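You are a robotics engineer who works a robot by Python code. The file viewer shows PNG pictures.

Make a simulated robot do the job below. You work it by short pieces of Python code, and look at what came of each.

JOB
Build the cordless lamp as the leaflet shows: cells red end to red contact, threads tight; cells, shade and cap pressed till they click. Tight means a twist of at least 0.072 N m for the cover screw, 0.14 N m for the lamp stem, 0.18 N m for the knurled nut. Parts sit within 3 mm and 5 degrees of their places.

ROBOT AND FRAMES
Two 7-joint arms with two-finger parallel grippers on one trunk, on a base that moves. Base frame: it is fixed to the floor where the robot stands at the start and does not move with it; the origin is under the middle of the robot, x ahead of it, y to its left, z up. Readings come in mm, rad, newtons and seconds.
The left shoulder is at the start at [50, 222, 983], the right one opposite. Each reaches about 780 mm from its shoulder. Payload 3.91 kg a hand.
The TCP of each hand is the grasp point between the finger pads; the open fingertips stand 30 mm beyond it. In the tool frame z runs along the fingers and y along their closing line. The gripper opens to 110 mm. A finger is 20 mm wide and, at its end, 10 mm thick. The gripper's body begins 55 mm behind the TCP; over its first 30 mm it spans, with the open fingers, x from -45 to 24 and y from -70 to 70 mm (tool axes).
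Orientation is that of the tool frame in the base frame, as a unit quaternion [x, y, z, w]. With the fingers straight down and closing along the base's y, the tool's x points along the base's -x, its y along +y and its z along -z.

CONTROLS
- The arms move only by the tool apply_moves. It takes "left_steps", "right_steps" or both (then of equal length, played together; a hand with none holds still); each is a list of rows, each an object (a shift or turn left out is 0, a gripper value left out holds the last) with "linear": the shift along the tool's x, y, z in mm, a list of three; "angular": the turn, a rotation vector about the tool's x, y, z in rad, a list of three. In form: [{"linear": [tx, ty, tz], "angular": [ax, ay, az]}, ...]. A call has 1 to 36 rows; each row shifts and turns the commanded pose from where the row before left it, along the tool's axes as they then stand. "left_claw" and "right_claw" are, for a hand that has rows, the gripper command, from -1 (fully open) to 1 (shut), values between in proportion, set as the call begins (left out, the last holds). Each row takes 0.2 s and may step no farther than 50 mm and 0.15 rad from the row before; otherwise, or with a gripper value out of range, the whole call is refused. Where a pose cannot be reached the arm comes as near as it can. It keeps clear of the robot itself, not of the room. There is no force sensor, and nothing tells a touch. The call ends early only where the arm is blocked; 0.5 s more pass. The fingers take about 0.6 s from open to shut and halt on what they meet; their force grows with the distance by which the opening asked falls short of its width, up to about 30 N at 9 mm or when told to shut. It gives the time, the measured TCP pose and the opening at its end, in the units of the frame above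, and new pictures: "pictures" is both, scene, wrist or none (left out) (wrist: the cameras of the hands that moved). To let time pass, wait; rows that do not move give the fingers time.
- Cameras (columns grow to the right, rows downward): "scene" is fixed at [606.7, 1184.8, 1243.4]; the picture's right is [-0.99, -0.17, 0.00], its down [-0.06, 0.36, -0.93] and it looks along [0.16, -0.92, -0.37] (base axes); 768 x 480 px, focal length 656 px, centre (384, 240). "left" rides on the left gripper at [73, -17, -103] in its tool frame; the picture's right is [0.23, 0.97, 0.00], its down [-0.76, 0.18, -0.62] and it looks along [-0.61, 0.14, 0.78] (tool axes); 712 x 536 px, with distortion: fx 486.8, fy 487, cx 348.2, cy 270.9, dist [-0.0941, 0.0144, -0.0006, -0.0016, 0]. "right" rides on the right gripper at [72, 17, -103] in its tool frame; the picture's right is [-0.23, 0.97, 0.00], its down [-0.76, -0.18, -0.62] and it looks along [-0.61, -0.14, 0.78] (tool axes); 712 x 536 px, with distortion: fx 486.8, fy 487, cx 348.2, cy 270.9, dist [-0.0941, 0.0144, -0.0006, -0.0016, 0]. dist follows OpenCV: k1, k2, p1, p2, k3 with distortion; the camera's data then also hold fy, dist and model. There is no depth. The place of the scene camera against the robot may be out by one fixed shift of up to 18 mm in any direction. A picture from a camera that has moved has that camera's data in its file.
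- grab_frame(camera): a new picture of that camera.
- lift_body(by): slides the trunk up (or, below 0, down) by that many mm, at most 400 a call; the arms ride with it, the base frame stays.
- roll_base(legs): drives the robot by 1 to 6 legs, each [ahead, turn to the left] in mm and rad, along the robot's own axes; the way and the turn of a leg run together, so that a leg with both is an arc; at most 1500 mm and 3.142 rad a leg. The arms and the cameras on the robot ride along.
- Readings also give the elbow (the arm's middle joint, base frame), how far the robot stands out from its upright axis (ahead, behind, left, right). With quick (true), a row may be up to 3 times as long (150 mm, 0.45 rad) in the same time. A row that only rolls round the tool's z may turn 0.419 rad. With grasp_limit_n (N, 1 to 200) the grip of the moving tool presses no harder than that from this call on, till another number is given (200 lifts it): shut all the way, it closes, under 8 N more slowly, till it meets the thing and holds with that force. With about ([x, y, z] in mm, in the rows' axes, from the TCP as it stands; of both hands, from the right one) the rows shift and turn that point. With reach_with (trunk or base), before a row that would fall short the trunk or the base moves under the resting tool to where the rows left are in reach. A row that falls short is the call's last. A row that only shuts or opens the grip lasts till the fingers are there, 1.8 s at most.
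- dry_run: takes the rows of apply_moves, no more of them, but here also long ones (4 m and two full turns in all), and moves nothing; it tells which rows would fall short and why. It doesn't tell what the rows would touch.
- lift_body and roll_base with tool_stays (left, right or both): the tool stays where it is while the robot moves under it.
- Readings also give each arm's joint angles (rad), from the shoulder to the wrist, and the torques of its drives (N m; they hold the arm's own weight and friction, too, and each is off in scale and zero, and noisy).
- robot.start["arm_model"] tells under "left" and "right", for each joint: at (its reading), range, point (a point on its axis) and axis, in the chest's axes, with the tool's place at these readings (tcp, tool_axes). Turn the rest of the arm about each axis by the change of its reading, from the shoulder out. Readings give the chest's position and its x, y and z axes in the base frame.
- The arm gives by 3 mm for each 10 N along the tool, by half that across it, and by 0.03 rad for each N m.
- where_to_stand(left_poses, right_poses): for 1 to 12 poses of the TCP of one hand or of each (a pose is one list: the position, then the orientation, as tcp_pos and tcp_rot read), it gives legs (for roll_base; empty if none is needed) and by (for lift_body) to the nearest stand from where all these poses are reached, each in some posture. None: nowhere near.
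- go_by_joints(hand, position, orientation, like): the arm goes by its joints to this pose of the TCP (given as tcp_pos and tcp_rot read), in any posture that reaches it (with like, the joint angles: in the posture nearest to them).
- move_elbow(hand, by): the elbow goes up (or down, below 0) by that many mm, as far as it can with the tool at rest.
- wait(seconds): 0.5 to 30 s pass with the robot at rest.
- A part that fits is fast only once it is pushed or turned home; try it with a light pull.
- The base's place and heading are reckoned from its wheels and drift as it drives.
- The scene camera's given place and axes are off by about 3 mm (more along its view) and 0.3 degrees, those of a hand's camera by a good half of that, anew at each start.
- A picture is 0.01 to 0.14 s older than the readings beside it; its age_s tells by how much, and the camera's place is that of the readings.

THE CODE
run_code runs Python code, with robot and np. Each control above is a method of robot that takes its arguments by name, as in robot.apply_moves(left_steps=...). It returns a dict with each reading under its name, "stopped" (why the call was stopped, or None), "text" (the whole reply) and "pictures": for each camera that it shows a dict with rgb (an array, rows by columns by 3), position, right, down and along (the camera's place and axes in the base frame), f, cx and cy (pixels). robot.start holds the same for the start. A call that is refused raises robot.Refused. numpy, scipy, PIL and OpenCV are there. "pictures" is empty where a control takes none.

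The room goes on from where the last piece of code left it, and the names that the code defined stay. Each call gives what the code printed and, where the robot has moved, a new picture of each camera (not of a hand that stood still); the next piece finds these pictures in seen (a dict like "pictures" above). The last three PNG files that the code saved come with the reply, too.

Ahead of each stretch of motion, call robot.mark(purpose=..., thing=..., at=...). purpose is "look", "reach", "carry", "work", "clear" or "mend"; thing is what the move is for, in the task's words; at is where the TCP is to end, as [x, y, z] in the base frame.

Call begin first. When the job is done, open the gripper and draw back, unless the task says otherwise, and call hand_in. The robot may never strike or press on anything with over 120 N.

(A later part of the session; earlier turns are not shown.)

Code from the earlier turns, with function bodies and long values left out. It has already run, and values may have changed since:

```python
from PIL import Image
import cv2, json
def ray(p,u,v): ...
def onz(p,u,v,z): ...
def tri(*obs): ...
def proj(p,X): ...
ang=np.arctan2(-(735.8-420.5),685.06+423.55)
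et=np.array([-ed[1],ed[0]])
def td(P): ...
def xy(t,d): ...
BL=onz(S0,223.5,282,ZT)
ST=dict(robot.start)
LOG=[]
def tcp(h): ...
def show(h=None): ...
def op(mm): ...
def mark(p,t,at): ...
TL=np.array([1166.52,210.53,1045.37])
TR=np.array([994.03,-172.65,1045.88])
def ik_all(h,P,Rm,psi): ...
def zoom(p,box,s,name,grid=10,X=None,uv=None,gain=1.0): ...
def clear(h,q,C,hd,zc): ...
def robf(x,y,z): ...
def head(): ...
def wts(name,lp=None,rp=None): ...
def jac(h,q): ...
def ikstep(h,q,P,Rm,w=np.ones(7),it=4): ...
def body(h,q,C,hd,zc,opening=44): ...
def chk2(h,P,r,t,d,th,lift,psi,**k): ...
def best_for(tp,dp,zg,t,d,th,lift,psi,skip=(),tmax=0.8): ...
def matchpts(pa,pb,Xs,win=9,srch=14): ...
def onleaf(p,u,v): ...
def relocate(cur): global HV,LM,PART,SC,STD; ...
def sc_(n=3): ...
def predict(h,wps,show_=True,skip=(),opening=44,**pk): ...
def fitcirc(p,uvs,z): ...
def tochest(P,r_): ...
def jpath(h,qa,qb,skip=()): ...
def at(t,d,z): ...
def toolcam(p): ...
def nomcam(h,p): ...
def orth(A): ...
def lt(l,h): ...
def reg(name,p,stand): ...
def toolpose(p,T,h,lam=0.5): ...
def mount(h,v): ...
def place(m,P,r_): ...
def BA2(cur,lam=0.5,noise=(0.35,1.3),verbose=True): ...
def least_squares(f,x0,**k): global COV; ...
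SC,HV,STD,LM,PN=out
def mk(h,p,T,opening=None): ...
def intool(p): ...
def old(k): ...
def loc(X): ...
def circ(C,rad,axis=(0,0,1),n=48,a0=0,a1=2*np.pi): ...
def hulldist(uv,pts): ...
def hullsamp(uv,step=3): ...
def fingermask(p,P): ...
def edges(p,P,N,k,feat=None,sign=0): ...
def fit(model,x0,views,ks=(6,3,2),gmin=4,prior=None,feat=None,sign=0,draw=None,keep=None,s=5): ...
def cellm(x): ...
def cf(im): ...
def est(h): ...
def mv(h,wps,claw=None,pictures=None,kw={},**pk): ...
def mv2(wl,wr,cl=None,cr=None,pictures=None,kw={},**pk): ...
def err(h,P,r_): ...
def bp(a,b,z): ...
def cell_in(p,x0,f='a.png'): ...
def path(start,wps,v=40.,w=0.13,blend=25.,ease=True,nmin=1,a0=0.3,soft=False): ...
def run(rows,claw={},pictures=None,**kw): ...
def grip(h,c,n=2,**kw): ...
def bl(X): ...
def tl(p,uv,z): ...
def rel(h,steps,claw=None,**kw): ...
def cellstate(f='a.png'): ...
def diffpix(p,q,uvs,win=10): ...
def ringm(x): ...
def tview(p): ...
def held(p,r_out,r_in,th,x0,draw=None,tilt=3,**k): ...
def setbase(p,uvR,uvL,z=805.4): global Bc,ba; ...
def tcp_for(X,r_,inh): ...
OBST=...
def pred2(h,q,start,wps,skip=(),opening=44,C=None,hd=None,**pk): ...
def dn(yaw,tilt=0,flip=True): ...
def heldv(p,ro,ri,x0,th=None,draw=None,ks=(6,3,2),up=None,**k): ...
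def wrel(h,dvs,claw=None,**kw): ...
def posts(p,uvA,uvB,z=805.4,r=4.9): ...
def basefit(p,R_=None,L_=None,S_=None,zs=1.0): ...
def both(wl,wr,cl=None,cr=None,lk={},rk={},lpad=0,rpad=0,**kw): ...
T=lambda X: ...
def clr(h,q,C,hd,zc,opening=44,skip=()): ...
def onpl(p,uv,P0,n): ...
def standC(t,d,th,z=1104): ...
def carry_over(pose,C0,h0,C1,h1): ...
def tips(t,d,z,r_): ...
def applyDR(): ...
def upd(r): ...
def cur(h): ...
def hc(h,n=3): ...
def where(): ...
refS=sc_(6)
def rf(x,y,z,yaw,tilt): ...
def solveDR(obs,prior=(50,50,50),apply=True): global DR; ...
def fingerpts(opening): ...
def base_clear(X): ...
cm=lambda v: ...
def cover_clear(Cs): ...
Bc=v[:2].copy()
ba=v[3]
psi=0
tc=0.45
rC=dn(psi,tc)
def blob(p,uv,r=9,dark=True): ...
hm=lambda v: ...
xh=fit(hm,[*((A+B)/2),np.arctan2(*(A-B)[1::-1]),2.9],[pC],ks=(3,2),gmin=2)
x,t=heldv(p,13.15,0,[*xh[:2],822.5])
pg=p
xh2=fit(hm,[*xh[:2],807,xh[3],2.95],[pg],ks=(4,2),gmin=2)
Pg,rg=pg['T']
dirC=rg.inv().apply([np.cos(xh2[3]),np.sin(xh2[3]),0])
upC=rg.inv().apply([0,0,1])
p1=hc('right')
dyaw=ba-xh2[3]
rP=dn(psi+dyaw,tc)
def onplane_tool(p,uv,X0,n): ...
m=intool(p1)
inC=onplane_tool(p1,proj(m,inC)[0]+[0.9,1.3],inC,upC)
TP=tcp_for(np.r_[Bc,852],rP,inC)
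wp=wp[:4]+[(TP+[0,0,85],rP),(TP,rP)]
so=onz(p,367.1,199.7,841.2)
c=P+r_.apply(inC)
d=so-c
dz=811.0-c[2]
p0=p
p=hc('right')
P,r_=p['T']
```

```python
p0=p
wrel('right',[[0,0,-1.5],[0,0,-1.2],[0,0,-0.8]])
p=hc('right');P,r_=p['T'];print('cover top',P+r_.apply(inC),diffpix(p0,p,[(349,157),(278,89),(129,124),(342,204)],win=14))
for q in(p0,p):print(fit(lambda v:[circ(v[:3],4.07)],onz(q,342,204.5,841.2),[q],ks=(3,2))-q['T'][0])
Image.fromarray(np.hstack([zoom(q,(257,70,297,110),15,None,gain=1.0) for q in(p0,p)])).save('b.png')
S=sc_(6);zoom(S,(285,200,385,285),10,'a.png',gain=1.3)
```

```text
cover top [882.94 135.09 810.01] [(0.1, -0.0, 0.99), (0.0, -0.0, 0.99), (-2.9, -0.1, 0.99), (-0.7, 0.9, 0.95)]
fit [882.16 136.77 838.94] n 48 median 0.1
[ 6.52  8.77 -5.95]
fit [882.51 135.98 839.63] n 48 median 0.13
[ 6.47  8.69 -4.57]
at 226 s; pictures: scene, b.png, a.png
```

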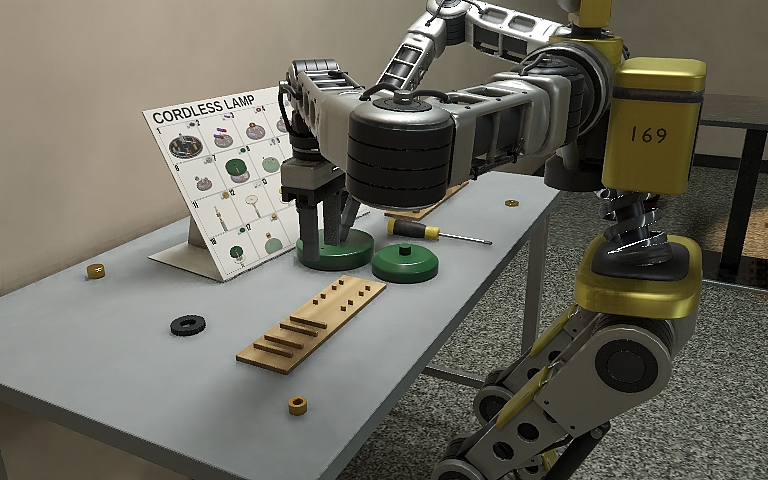

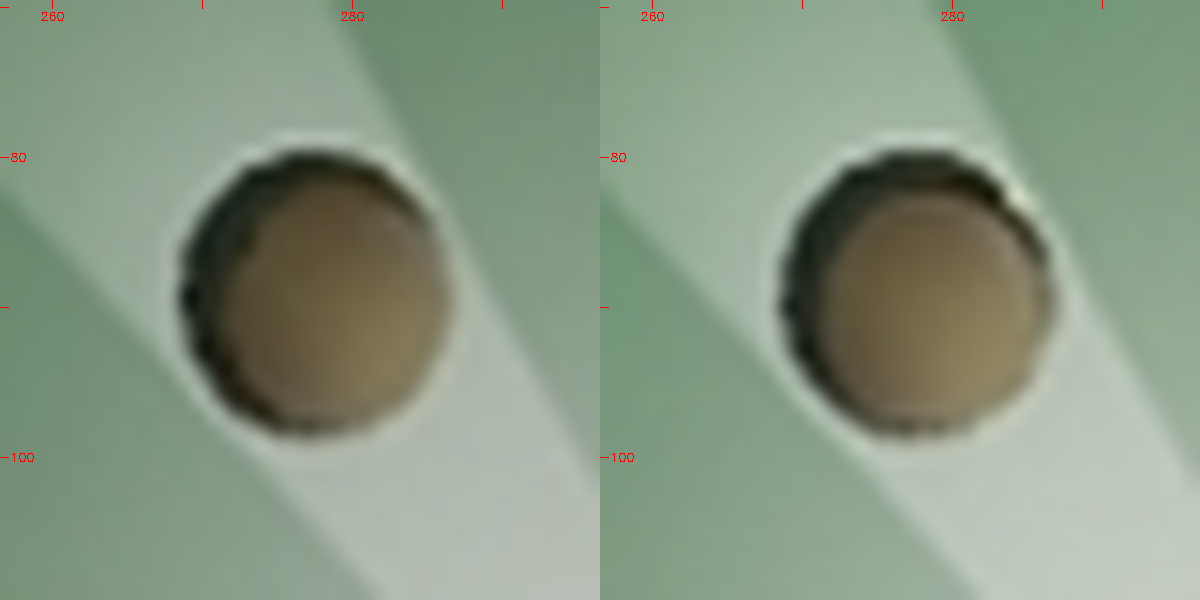

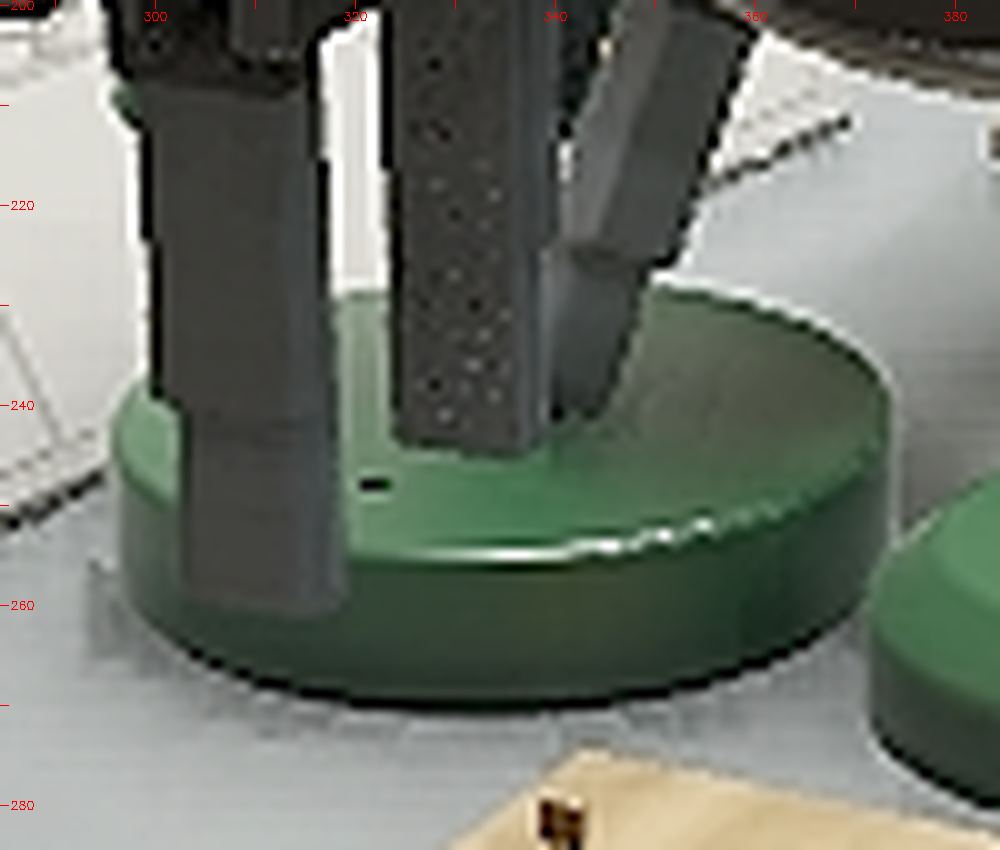

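```python
def leafview(p,name,a0,a1,b0,b1,W=900):
    H=int(W*(b1-b0)*300/((a1-a0)*420));aa,bb=np.meshgrid(np.linspace(a0,a1,W),np.linspace(b0,b1,H))
    X=TL[None,None]+aa[...,None]*(TR-TL)+bb[...,None]*(BL-TL);uv=proj(p,X.reshape(-1,3)).reshape(H,W,2).astype(np.float32)
    im=cv2.remap(p['rgb'],uv[...,0],uv[...,1],cv2.INTER_CUBIC)
    if name:Image.fromarray(im).save(name)
    return im
Image.fromarray(np.vstack([leafview(old(k),None,0.18,0.85,0.28,0.62,1400) for k in('R2','R3')])).save('a.png')
```

```text
at 226 s; pictures: a.png
```

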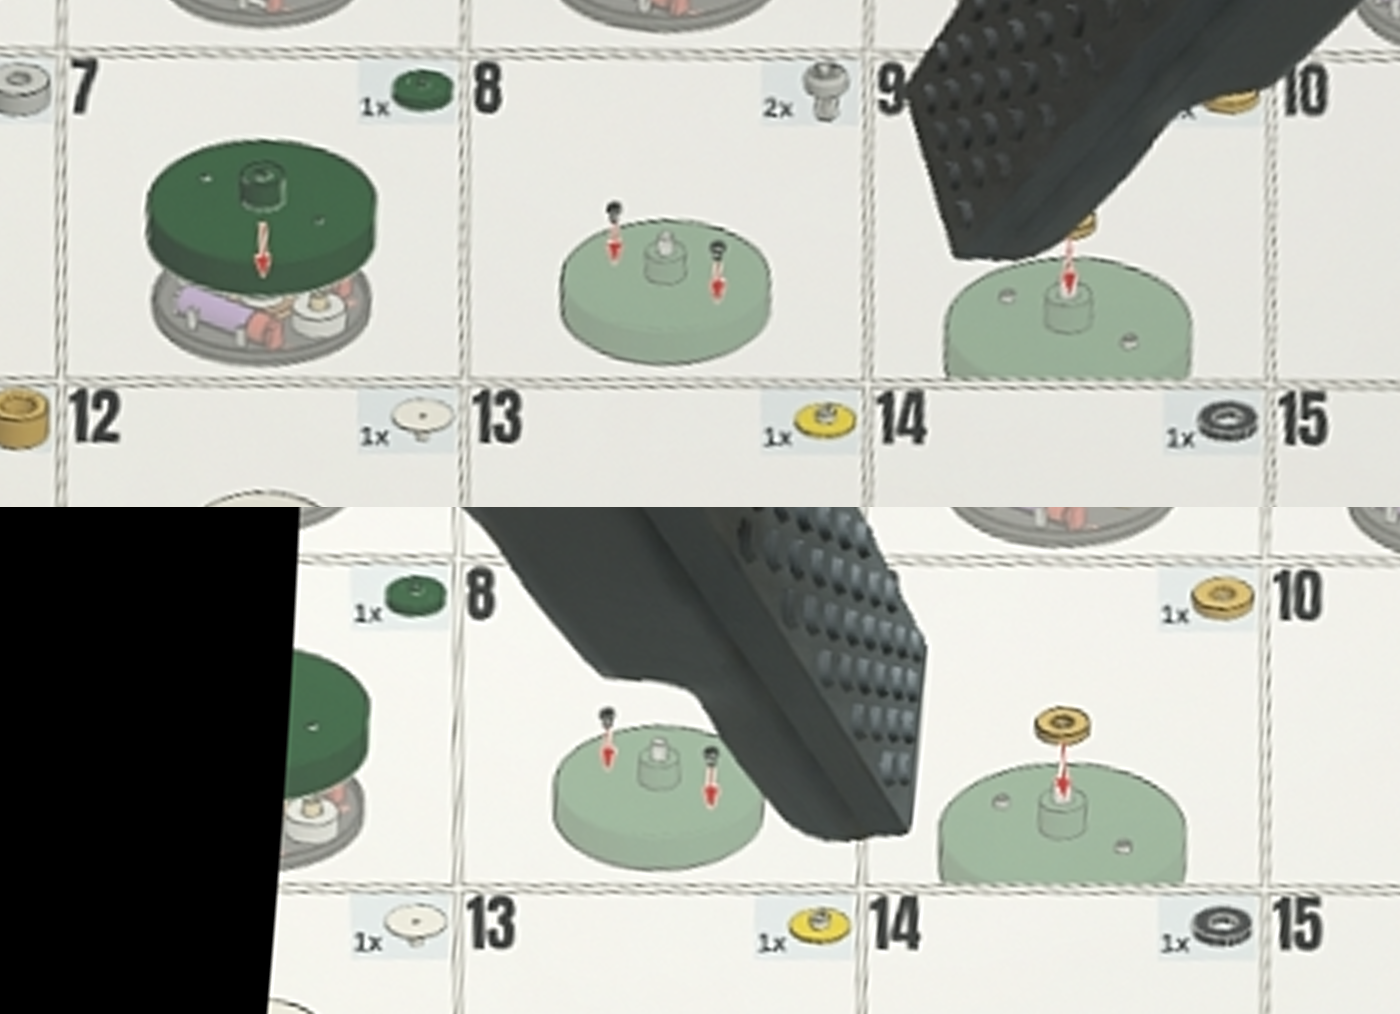

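```python
L_=[(l['clock'],l['right_joint torques'][6],l['left_joint torques'][6],l['right_joint angles'][6],l['left_joint angles'][6]) for l in LOG if 'right_joint torques' in l]
print(np.array(L_[-45:]))
for i in range(3):
    r=robot.grab_frame(camera='right');print([k for k in r.keys()],r.get('right_joint torques'))
ims=[]
for k in('R1','R4','R10'):
    q=old(k);uv=proj(q,(LM['scr1']+LM['scr2'])/2)[0].astype(int);print(k,uv);ims.append(zoom(q,(uv[0]-45,uv[1]-50,uv[0]+45,uv[1]+50),6,None))
Image.fromarray(np.hstack(ims)).save('a.png')
zoom(refS,(385,195,430,225),20,'b.png')
```

```text
[[108.1   -0.02   0.19  -1.9    1.32]
 [109.6    0.     0.14  -1.9    1.33]
 [110.2    0.01   0.13  -1.9    1.33]
 [115.5    0.01   0.17  -0.33   0.82]
 [117.     0.01   0.17  -0.41   0.82]
 [118.    -0.03   0.13  -0.42   0.82]
 [119.    -0.01   0.18  -0.42   0.82]
 [120.8   -0.03   0.15  -0.34   0.82]
 [125.2   -0.05   0.18   1.93   0.82]
 [127.    -0.01   0.16   1.96   0.82]
 [128.7   -0.01   0.11   1.96   0.82]
 [129.2   -0.02   0.14   1.96   0.82]
 [134.2    0.02   0.18  -1.35   0.79]
 [135.1    0.03   0.16  -1.35   0.79]
 [136.8    0.02   0.2   -1.35   0.76]
 [139.2    0.     0.17  -1.38   1.34]
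 [140.6   -0.04   0.2   -1.38   1.32]
 [142.3   -0.02   0.17  -1.38   1.32]
 [143.2   -0.03   0.21  -1.38   1.32]
 [148.1    0.05   0.15  -0.2    0.9 ]
 [150.    -0.09   0.14  -0.22   0.9 ]
 [150.8    0.     0.15  -0.22   0.9 ]
 [152.4   -0.07   0.16  -0.2    0.9 ]
 [160.6    0.04   0.17  -0.2    0.9 ]
 [165.     0.04   0.19  -0.2    0.9 ]
 [170.8   -0.02   0.15   1.86   0.9 ]
 [173.1   -0.04   0.16   1.85   0.9 ]
 [175.9   -0.08   0.15   1.83   0.9 ]
 [178.1   -0.02   0.16   1.61   0.9 ]
 [179.1   -0.08   0.15   1.61   0.9 ]
 [183.2    0.02   0.14   1.98   0.9 ]
 [193.     0.02   0.16   1.98   0.9 ]
 [198.1    0.04   0.13   0.74   0.9 ]
 [202.3   -0.02   0.14   0.74   0.9 ]
 [204.    -0.01   0.15   0.64   0.9 ]
 [206.    -0.03   0.17   0.63   0.9 ]
 [206.7   -0.05   0.18   0.63   0.9 ]
 [208.9   -0.09   0.16   0.55   0.9 ]
 [213.5   -0.04   0.15   0.1    0.9 ]
 [214.8    0.01   0.15   0.07   0.9 ]
 [215.8    0.     0.17   0.07   0.9 ]
 [217.5   -0.04   0.17   0.1    0.9 ]
 [222.8   -0.07   0.13   0.49   0.9 ]
 [225.     0.     0.16   0.56   0.9 ]
 [225.8    0.06   0.09   0.56   0.9 ]]
['stopped', 'text', 'taken', 'pictures'] None
['stopped', 'text', 'taken', 'pictures'] None
['stopped', 'text', 'taken', 'pictures'] None
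R1 [114 157]
R4 [306 253]
R10 [317  71]
at 226 s; pictures: a.png, b.png
```

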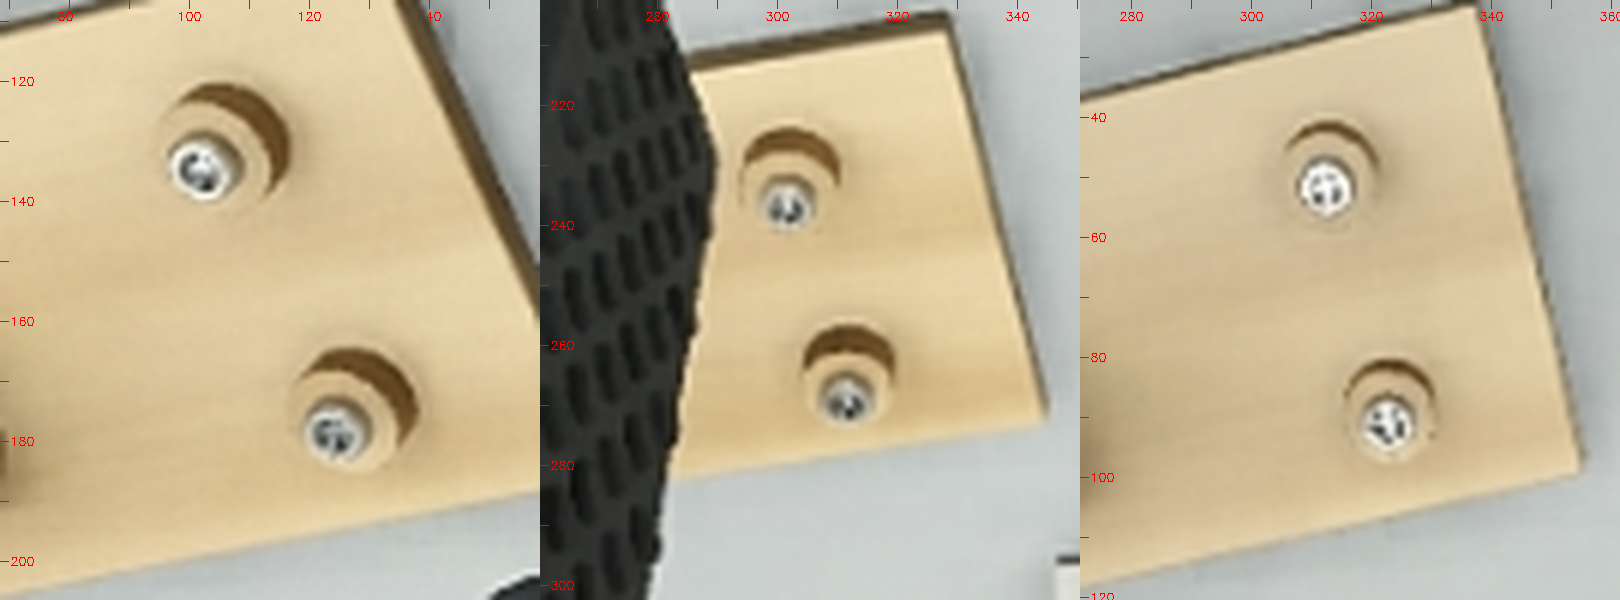

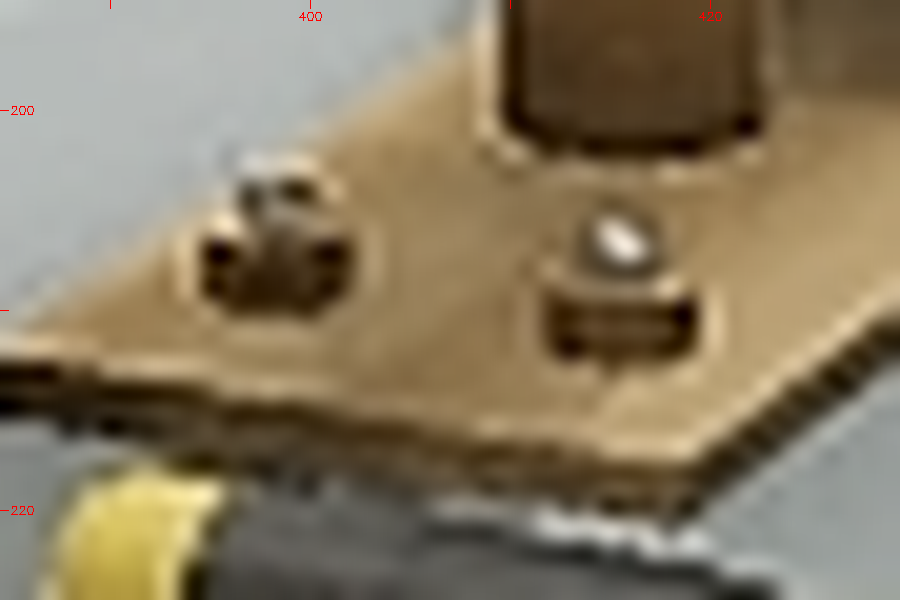

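```python
OBST['cover']=(*td(Bc),70,809);OBST['base']=(*td(Bc),13,843)
for h in('right','left'):
  for k in('scr1','scr2'):
    for yaw in((np.pi/2,np.pi/2-0.3) if h=='right' else (-np.pi/2,-np.pi/2+0.3,-0.8)):
        r_=dn(yaw,0,h=='right');G=np.r_[LM[k][:2],822.5];out=[]
        for psi in(0.3,0.6,0.9,1.2,1.5,1.8):
            qs=[q for q in ik_all(h,*tochest(G,r_),psi) if q[0]>0 and q[1]<1.55]
            if qs:
                c=clr(h,qs[0],np.array(ST['chest position'][:2]),head(),ST['chest position'][2],20);out.append((psi,c['stem'],c['leaf'],c['white']));ql=qs
        print(h,k,round(yaw,2),out,[q.round(2) for q in ql] if out else None)
```

```text
right scr1 1.57 [(0.9, 17, 73, 73), (1.2, 13, 73, 73), (1.5, 11, 73, 73), (1.8, 13, 73, 73)] [array([ 1.04,  0.88, -1.25,  2.04,  1.23, -1.63,  2.7 ]), array([ 1.04,  0.88, -1.25,  2.04, -1.91,  1.63, -0.44])]
right scr1 1.27 [(0.9, 16, 73, 68), (1.2, 13, 73, 68), (1.5, 11, 73, 68), (1.8, 13, 73, 68)] [array([ 1.04,  0.88, -1.25,  2.04,  1.23, -1.63,  3.  ]), array([ 1.04,  0.88, -1.25,  2.04, -1.91,  1.63, -0.14])]
right scr2 1.57 [(0.9, 1, 35, 73), (1.2, -9, 35, 73), (1.5, -17, 35, 73), (1.8, -16, 35, 73)] [array([ 1.09,  0.82, -1.26,  1.88,  1.25, -1.62,  2.6 ]), array([ 1.09,  0.82, -1.26,  1.88, -1.89,  1.62, -0.54])]
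right scr2 1.27 [(0.9, 1, 37, 71), (1.2, -9, 37, 71), (1.5, -17, 37, 71), (1.8, -16, 37, 71)] [array([ 1.09,  0.82, -1.26,  1.88,  1.25, -1.62,  2.9 ]), array([ 1.09,  0.82, -1.26,  1.88, -1.89,  1.62, -0.24])]
left scr1 -1.57 [] None
left scr1 -1.27 [] None
left scr1 -0.8 [] None
left scr2 -1.57 [] None
left scr2 -1.27 [] None
left scr2 -0.8 [] None
at 226 s; pictures: none, as the robot has not moved
```

```python
tS,dS=td(ST['chest position']);thS=head()-ang;print(tS,dS,thS,ST['trunk travel left (down, up)'],ST['chest position'])
for zc in(1160,1200,1235):
  for k in('scr1','scr2'):
        r_=dn(np.pi/2,0);G=np.r_[LM[k][:2],822.5];out=[]
        for psi in(0,0.3,0.6,0.9,1.2,1.5):
            qs,c=chk2('right',G,r_,tS,dS,thS,zc-982,psi,opening=20);qs=[q for q in qs if q[0]>0 and q[1]<1.55]
            if qs:out.append((psi,c['stem'],round(qs[0][2],2)))
        print(zc,k,out)
for tl_ in(0.15,0.25,0.35):
  for yaw in(0.8,0,-0.8):
    r_=dn(yaw,tl_);G=np.r_[LM['scr2'][:2],793]-r_.apply([0,0,30]);out=[]
    for psi in(0.6,0.9,1.2,1.5):
        qs,c=chk2('right',G,r_,tS,dS,thS,1103-982,psi,opening=20);qs=[q for q in qs if q[0]>0 and q[1]<1.55]
        if qs:out.append((psi,c['stem'],c['leaf']))
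    print(tl_,yaw,out)
```

```text
586.2876651016453 -153.7997829943225 0.031797603238189254 [-341.0, 141.0] [455.3, 184.0, 1098.4]
1160 scr1 [(0.9, 17, np.float64(-2.48)), (1.2, 13, np.float64(-2.16)), (1.5, 12, np.float64(-1.74))]
1160 scr2 [(0.9, 3, np.float64(-2.44)), (1.2, -5, np.float64(-2.11)), (1.5, -13, np.float64(-1.71))]
1200 scr1 [(0.9, 17, np.float64(-2.47)), (1.2, 14, np.float64(-2.15)), (1.5, 13, np.float64(-1.74))]
1200 scr2 [(0.9, 5, np.float64(-2.43)), (1.2, -2, np.float64(-2.11)), (1.5, -10, np.float64(-1.72))]
1235 scr1 [(0.9, 17, np.float64(-2.46)), (1.2, 15, np.float64(-2.14)), (1.5, 15, np.float64(-1.75))]
1235 scr2 [(0.9, 7, np.float64(-2.42)), (1.2, 0, np.float64(-2.1)), (1.5, -7, np.float64(-1.72))]
0.15 0.8 [(0.9, -7, 46), (1.2, -10, 47), (1.5, -11, 47)]
0.15 0 [(0.9, 3, 45), (1.2, 3, 45), (1.5, 3, 45)]
0.15 -0.8 [(0.9, 22, 36), (1.2, 10, 36), (1.5, 4, 36)]
0.25 0.8 [(0.9, -11, 47), (1.2, -11, 47), (1.5, -11, 47)]
0.25 0 [(0.9, 2, 45), (1.2, 2, 45), (1.5, 2, 45)]
0.25 -0.8 [(0.9, 33, 36), (1.2, 22, 36), (1.5, 16, 36)]
0.35 0.8 [(1.2, -7, 47), (1.5, -7, 47)]
0.35 0 [(0.9, 2, 46), (1.2, 2, 46), (1.5, 2, 46)]
0.35 -0.8 [(0.9, 38, 36), (1.2, 31, 36), (1.5, 26, 37)]
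at 226 s; pictures: none, as the robot has not moved
```

```python
P,r_=cur('right');rV=dn(np.pi/2,0);H1=np.r_[LM['scr1'][:2],858]
wp=[(P+[0,0,50],r_),(np.r_[xy(560,235),895],dn(1.4,0.15)),(H1+[0,0,22]+np.r_[et,0]*15,rV),(H1,rV)]
predict('right',wp,opening=30,skip=('base','cover'))
mark('clear','green cover',P+[0,0,50])
wrel('right',[[0,0,1.2],[0,0,0.3]],op(34))
pcv=hc('right');zoom(pcv,(257,70,297,110),15,'b.png')
mark('reach','cover screw',H1)
mv('right',wp,blend=20);err('right',H1,rV);show('right')
p=hc('right');pS1=p;zoom(p,(250,60,560,260),4,'a.png',X=[LM['scr1'],LM['scr2']])
```

```text
q end [ 2.05  0.74 -2.34  2.07 -1.44  1.04 -0.38] min [ 1.88  0.17 -2.34  1.78 -1.6   0.59 -0.38] max [ 2.08  0.74 -2.1   2.08 -1.29  1.06  0.53] err 0.0 swivel 1.04 {'leaf': 72, 'wall': 352, 'stem': 17, 'white': 93, 'shade': 49, 'nut': 147, 'cap': 368, 'ring': 286, 'sleeve': 416, 'handle': 46, 'fin': 213}
right at [ 769.03 -102.81  855.04] off [ 3.02  0.48 -2.96] rot off mrad [ 6.2  -1.05  7.42] open 33.7 q7 -0.375
right [ 768.28 -102.68  854.9 ] td [407.56 231.17] z-axis [0.002, 0.007, -1.0] open 33.7 q [1.909, 0.822, -2.169, 2.073, -1.524, 1.155, -0.375] elbow [584.9, -299.2, 1158.1]
base [456.4, 188.1, np.float64(-0.2752)] chest [456.0, 184.7, 1098.1] t 229.0
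at 229 s; pictures: scene, right, b.png, a.png
```

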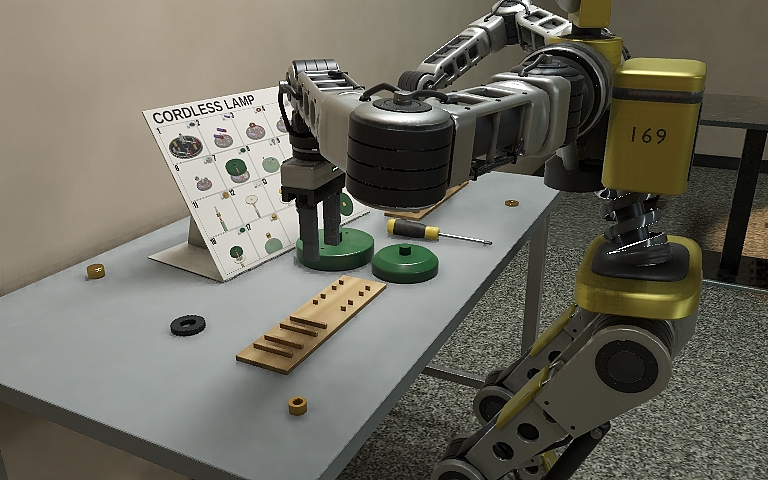

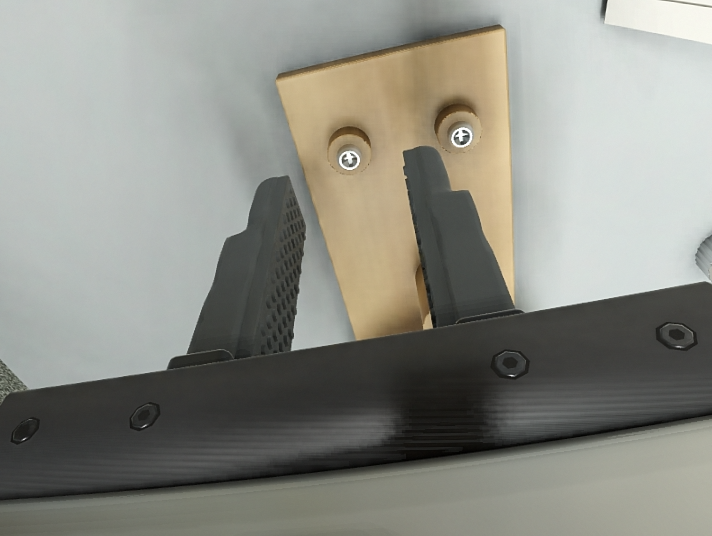

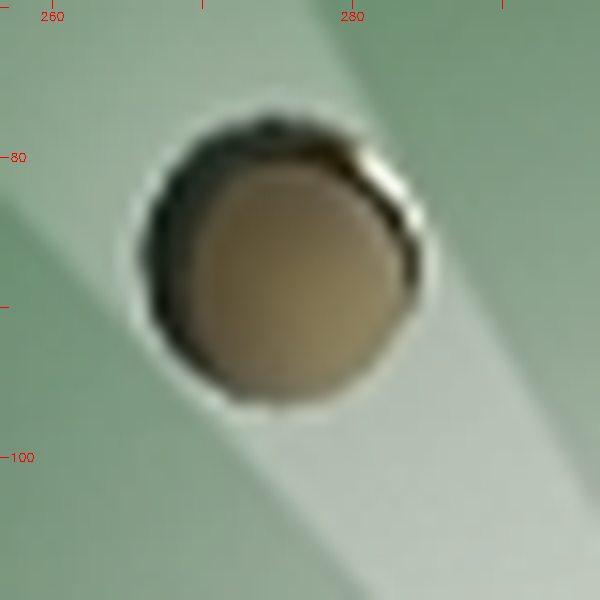

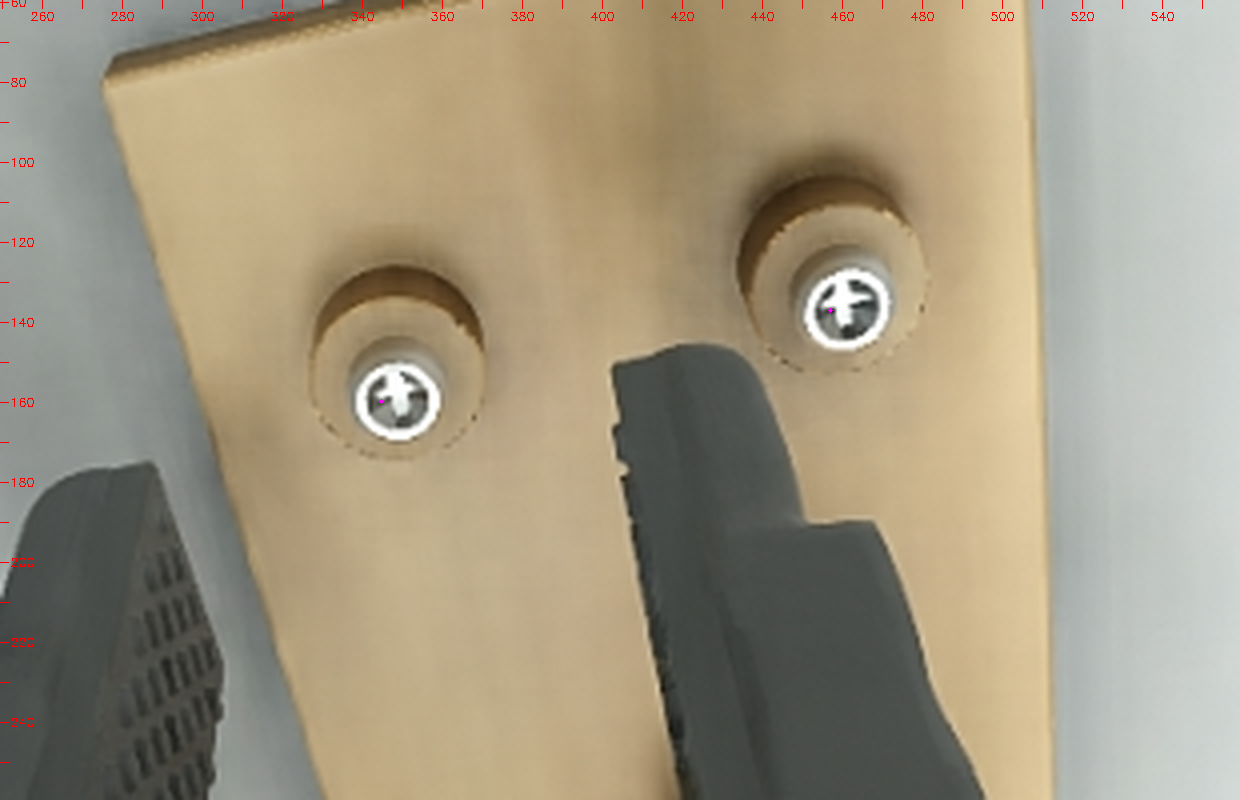

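```python
p=hc('right',6)
zoom(p,(318,118,382,182),14,'a.png',gain=1.0)
print('board corners',T(onz(p,275.5,80,785.7)),T(onz(p,506,29,785.7)),T(LM['b2n']),T(LM['b2f']))
for z in(790,792,794,796,798,800):print(z,T(onz(p,349,154,z)),T(onz(p,349,159.7,z)), 'mm/px',np.linalg.norm(onz(p,349,154,z)-onz(p,359,154,z))/10)
print('holder base',T(onz(p,349,146,785.7)))
```

```text
board corners [435.5, 210.8, 785.7] [435.6, 291.1, 785.7] [435.7, 209.0, 786.6] [435.1, 288.9, 784.9]
790 [404.2, 230.3, 790.0] [401.9, 229.7, 790.0] mm/px 0.3740920422629196
792 [405.1, 230.5, 792.0] [402.9, 230.0, 792.0] mm/px 0.36966932169558053
794 [406.0, 230.7, 794.0] [403.8, 230.2, 794.0] mm/px 0.36524660112825
796 [406.9, 230.9, 796.0] [404.7, 230.4, 796.0] mm/px 0.3608238805609195
798 [407.8, 231.1, 798.0] [405.6, 230.6, 798.0] mm/px 0.3564011599935798
800 [408.7, 231.3, 800.0] [406.6, 230.8, 800.0] mm/px 0.35197843942624996
holder base [405.5, 230.5, 785.7]
at 229 s; pictures: a.png
```

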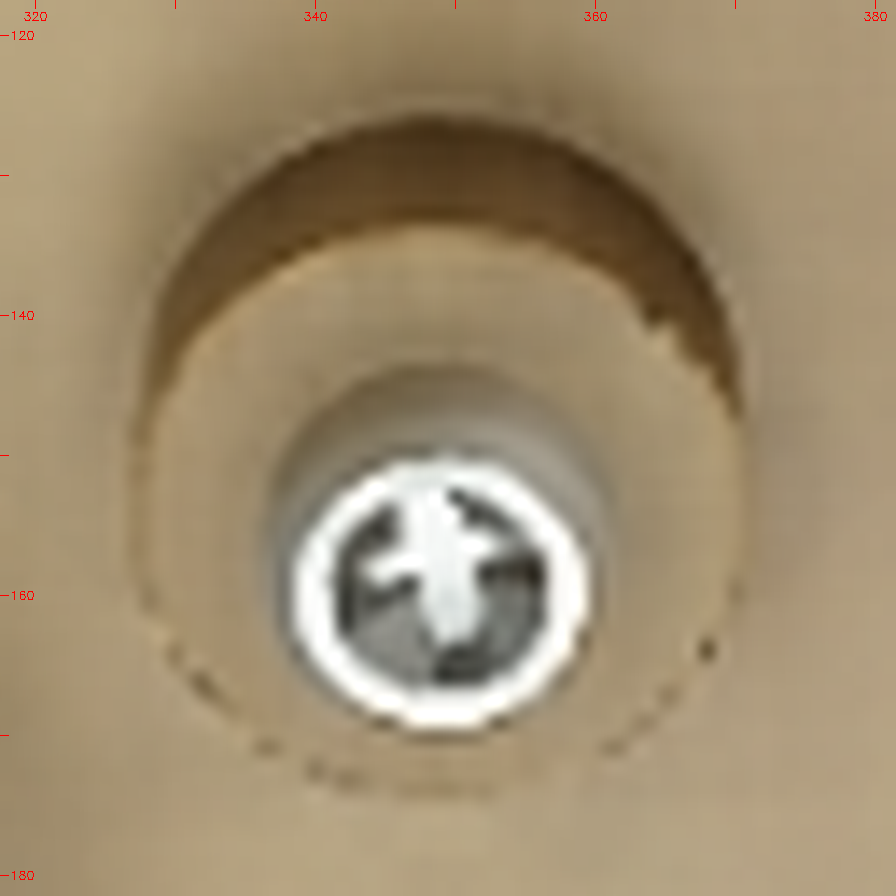

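```python
s1=onz(p,349,159.8,797.8);s2=onz(p,461.2,136.8,797.8);print(T(s1),T(s2))
G1=np.r_[s1[:2],825.0]
mark('reach','cover screw',G1)
mv('right',[(G1+[0,0,14],rV),(G1,rV)],claw=op(19),v=18,blend=5);err('right',G1,rV)
p=hc('right',6);zoom(p,(310,150,390,230),11,'a.png')
```

```text
[405.5, 230.6, 797.8] [405.7, 270.9, 797.8]
right at [ 765.31 -104.89  824.57] off [-1.77 -0.43 -0.43] rot off mrad [-2.74 -1.82 -1.05] open 18.5 q7 -0.335
at 230 s; pictures: scene, right, a.png
```

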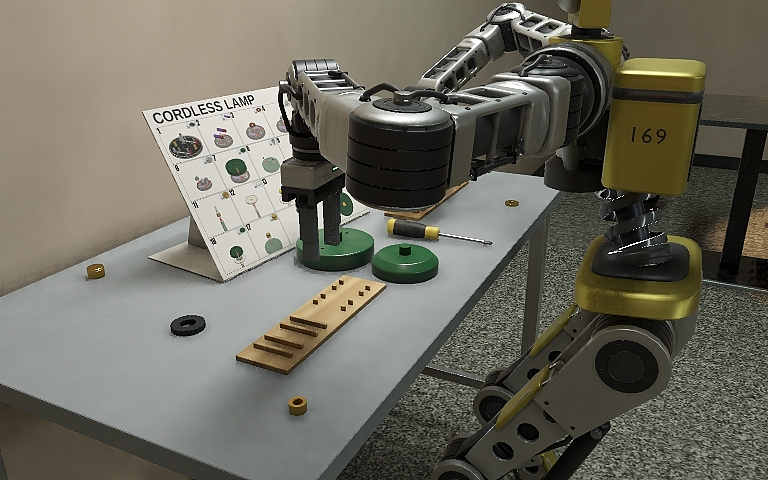

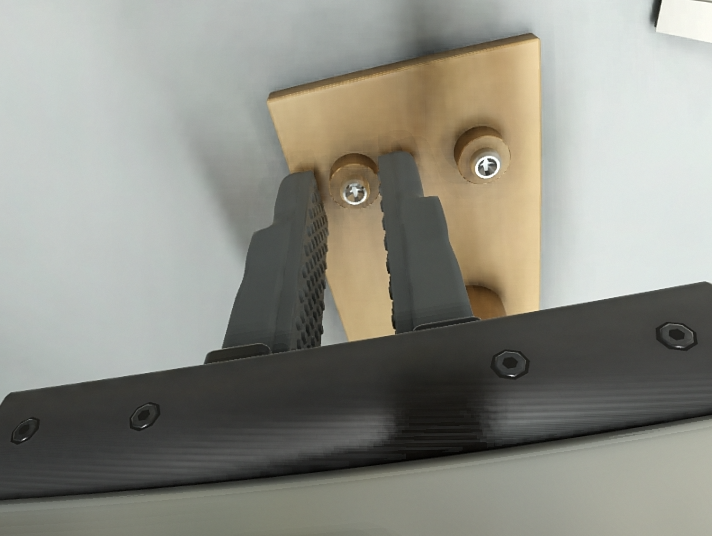

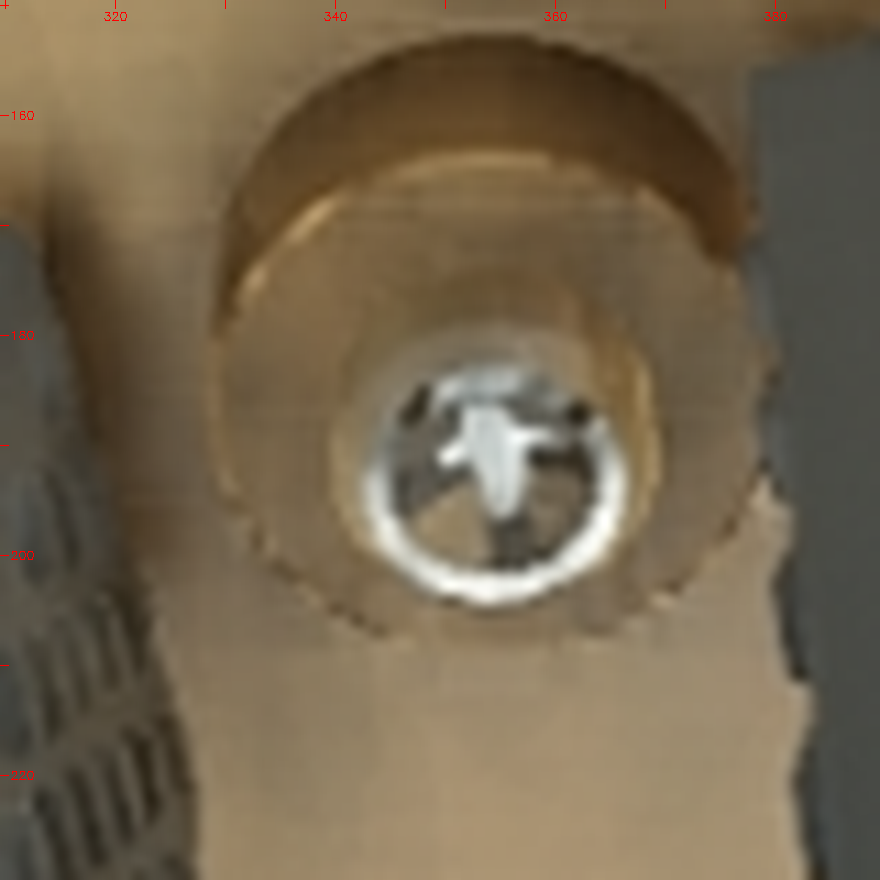

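```python
zoom(p,(450,120,530,200),11,'a.png')
P,r_=p['T']
for z in(796,797,798,799,800):
    a=onz(p,354.4,193.6,z);b=onz(p,487.3,166.2,z);c=onz(p,267.5,99,z-12.1);d_=onz(p,539.7,38.5,z-12.1);print(z,r_.inv().apply(a-P),np.linalg.norm(a-b).round(2),np.linalg.norm(c-d_).round(2))
print(tri((pS1,349,159.8),(p,354.4,193.6)))
```

```text
796 [-0.5   0.84 28.57] 41.02 80.38
797 [ 0.06  0.95 27.57] 40.71 79.82
798 [ 0.62  1.07 26.57] 40.4 79.26
799 [ 1.18  1.19 25.57] 40.09 78.7
800 [ 1.73  1.3  24.56] 39.78 78.15
(array([ 768.2 , -102.16,  803.23]), [0.2, 0.2])
at 230 s; pictures: a.png
```

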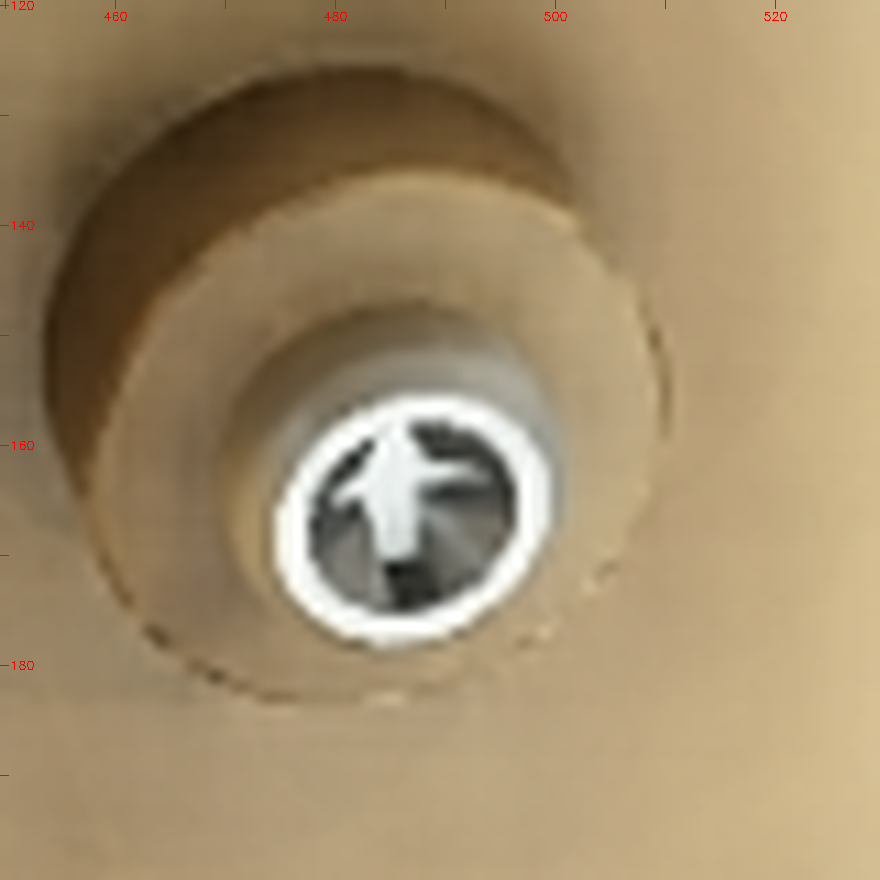

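```python
for z in(791,792,793):
    a=onz(p,354.3,185.6,z);b=onz(p,484.1,159.2,z);print(z,r_.inv().apply(a-P),np.linalg.norm(a-b).round(2))
rel('right',[[0.3,1.0,1.2],[0,0,0.7]])
p=hc('right',6);zoom(p,(310,150,390,230),11,'a.png');pA=p
print(diffpix(pS1,p,[(349,159)],win=8),ST['right_joint torques'])
```

```text
791 [-0.45  0.86 33.57] 41.13
792 [ 0.09  0.97 32.57] 40.83
793 [ 0.62  1.09 31.57] 40.53
[(11.5, -2.2, 0.3)] [10.15, -1.45, 4.71, -1.06, 0.14, -0.01, -0.02]
at 231 s; pictures: scene, a.png
```

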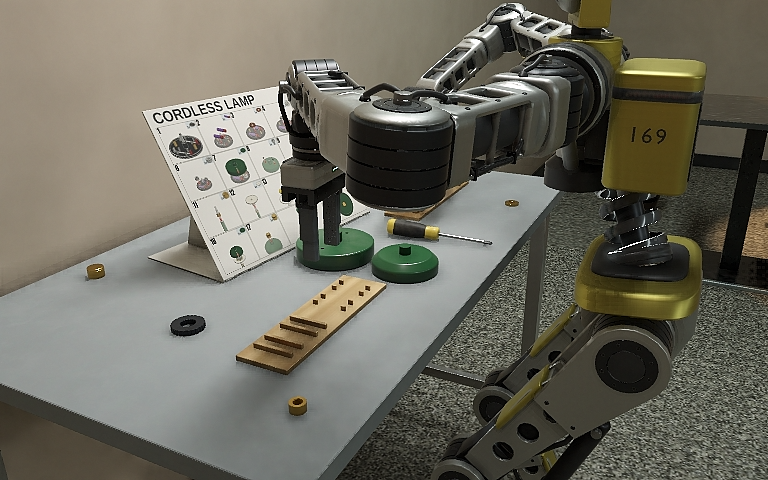

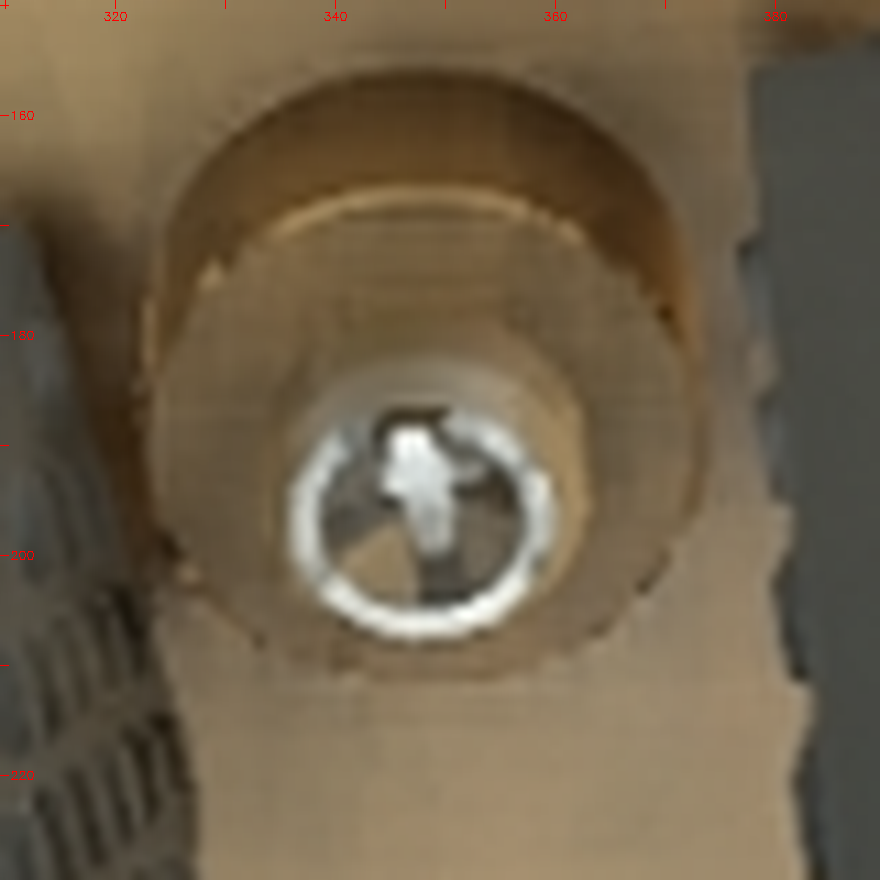

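```python
m=intool(p);print(proj(m,[[0,0,25.3],[0,0,30],[0,0,38]]),onplane_tool(p,(347.9,196.7),np.array([0,0,25.3]),np.array([0,0,1.])))
grip('right',1,n=3)
p0=hc('right',6)
mark('carry','cover screw',bp(42.25,0,850))
rel('right',[[0,0,-1.5],[0,0,-3],[0,0,-6],[0,0,-12],[0,0,-14],[0,0,-6]])
p1=hc('right',6);print(ST['right_opening'],diffpix(p0,p1,[(351,196)],win=10))
Image.fromarray(np.hstack([zoom(q,(320,160,385,225),11,None,X=[q['T'][0]+q['T'][1].apply([0,0,z]) for z in(25.3,30,38)]) for q in(p0,p1)])).save('a.png')
```

```text
[[351.45 198.11]
 [351.38 190.47]
 [351.27 178.3 ]] [ 0.72 -0.94 25.3 ]
opening 15.7
0.0 [(0.1, -7.8, 0.1)]
at 234 s; pictures: scene, right, a.png
```

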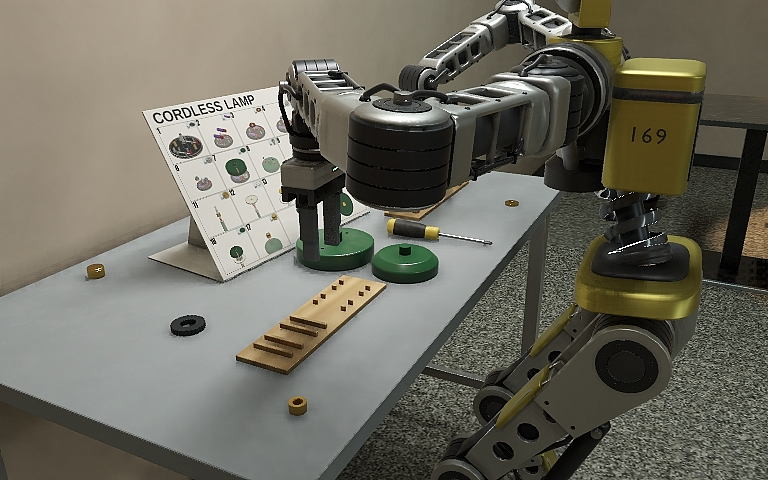

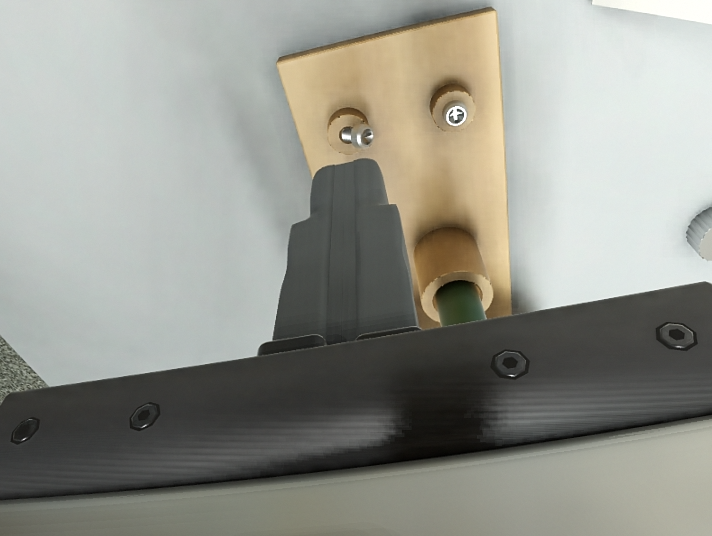

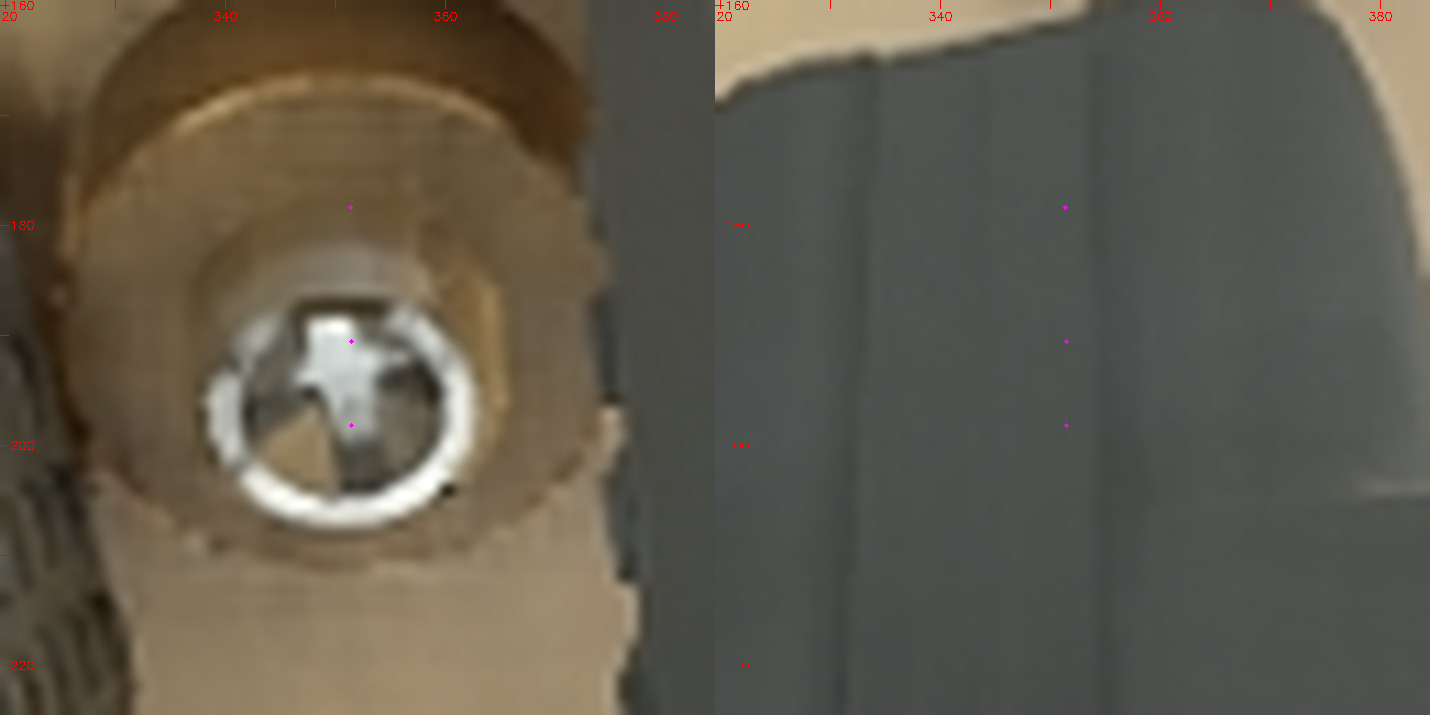

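```python
p=hc('right',8);pT=p;zoom(p,(315,95,395,170),12,'a.png');S=sc_(8);zoom(S,(405,195,428,218),36,'b.png');print(p['T'][0],ST['right_tcp_pos'])
print(T(onz(p,278,62,785.7)),T(onz(p,496,10,785.7)),np.linalg.norm(onz(p,278,62,785.7)-onz(p,496,10,785.7)))
```

```text
[ 765.54 -104.96  865.57] [765.04, -104.49, 865.6]
[435.3, 209.4, 785.7] [435.7, 288.5, 785.7] 79.08096455340319
at 234 s; pictures: a.png, b.png
```

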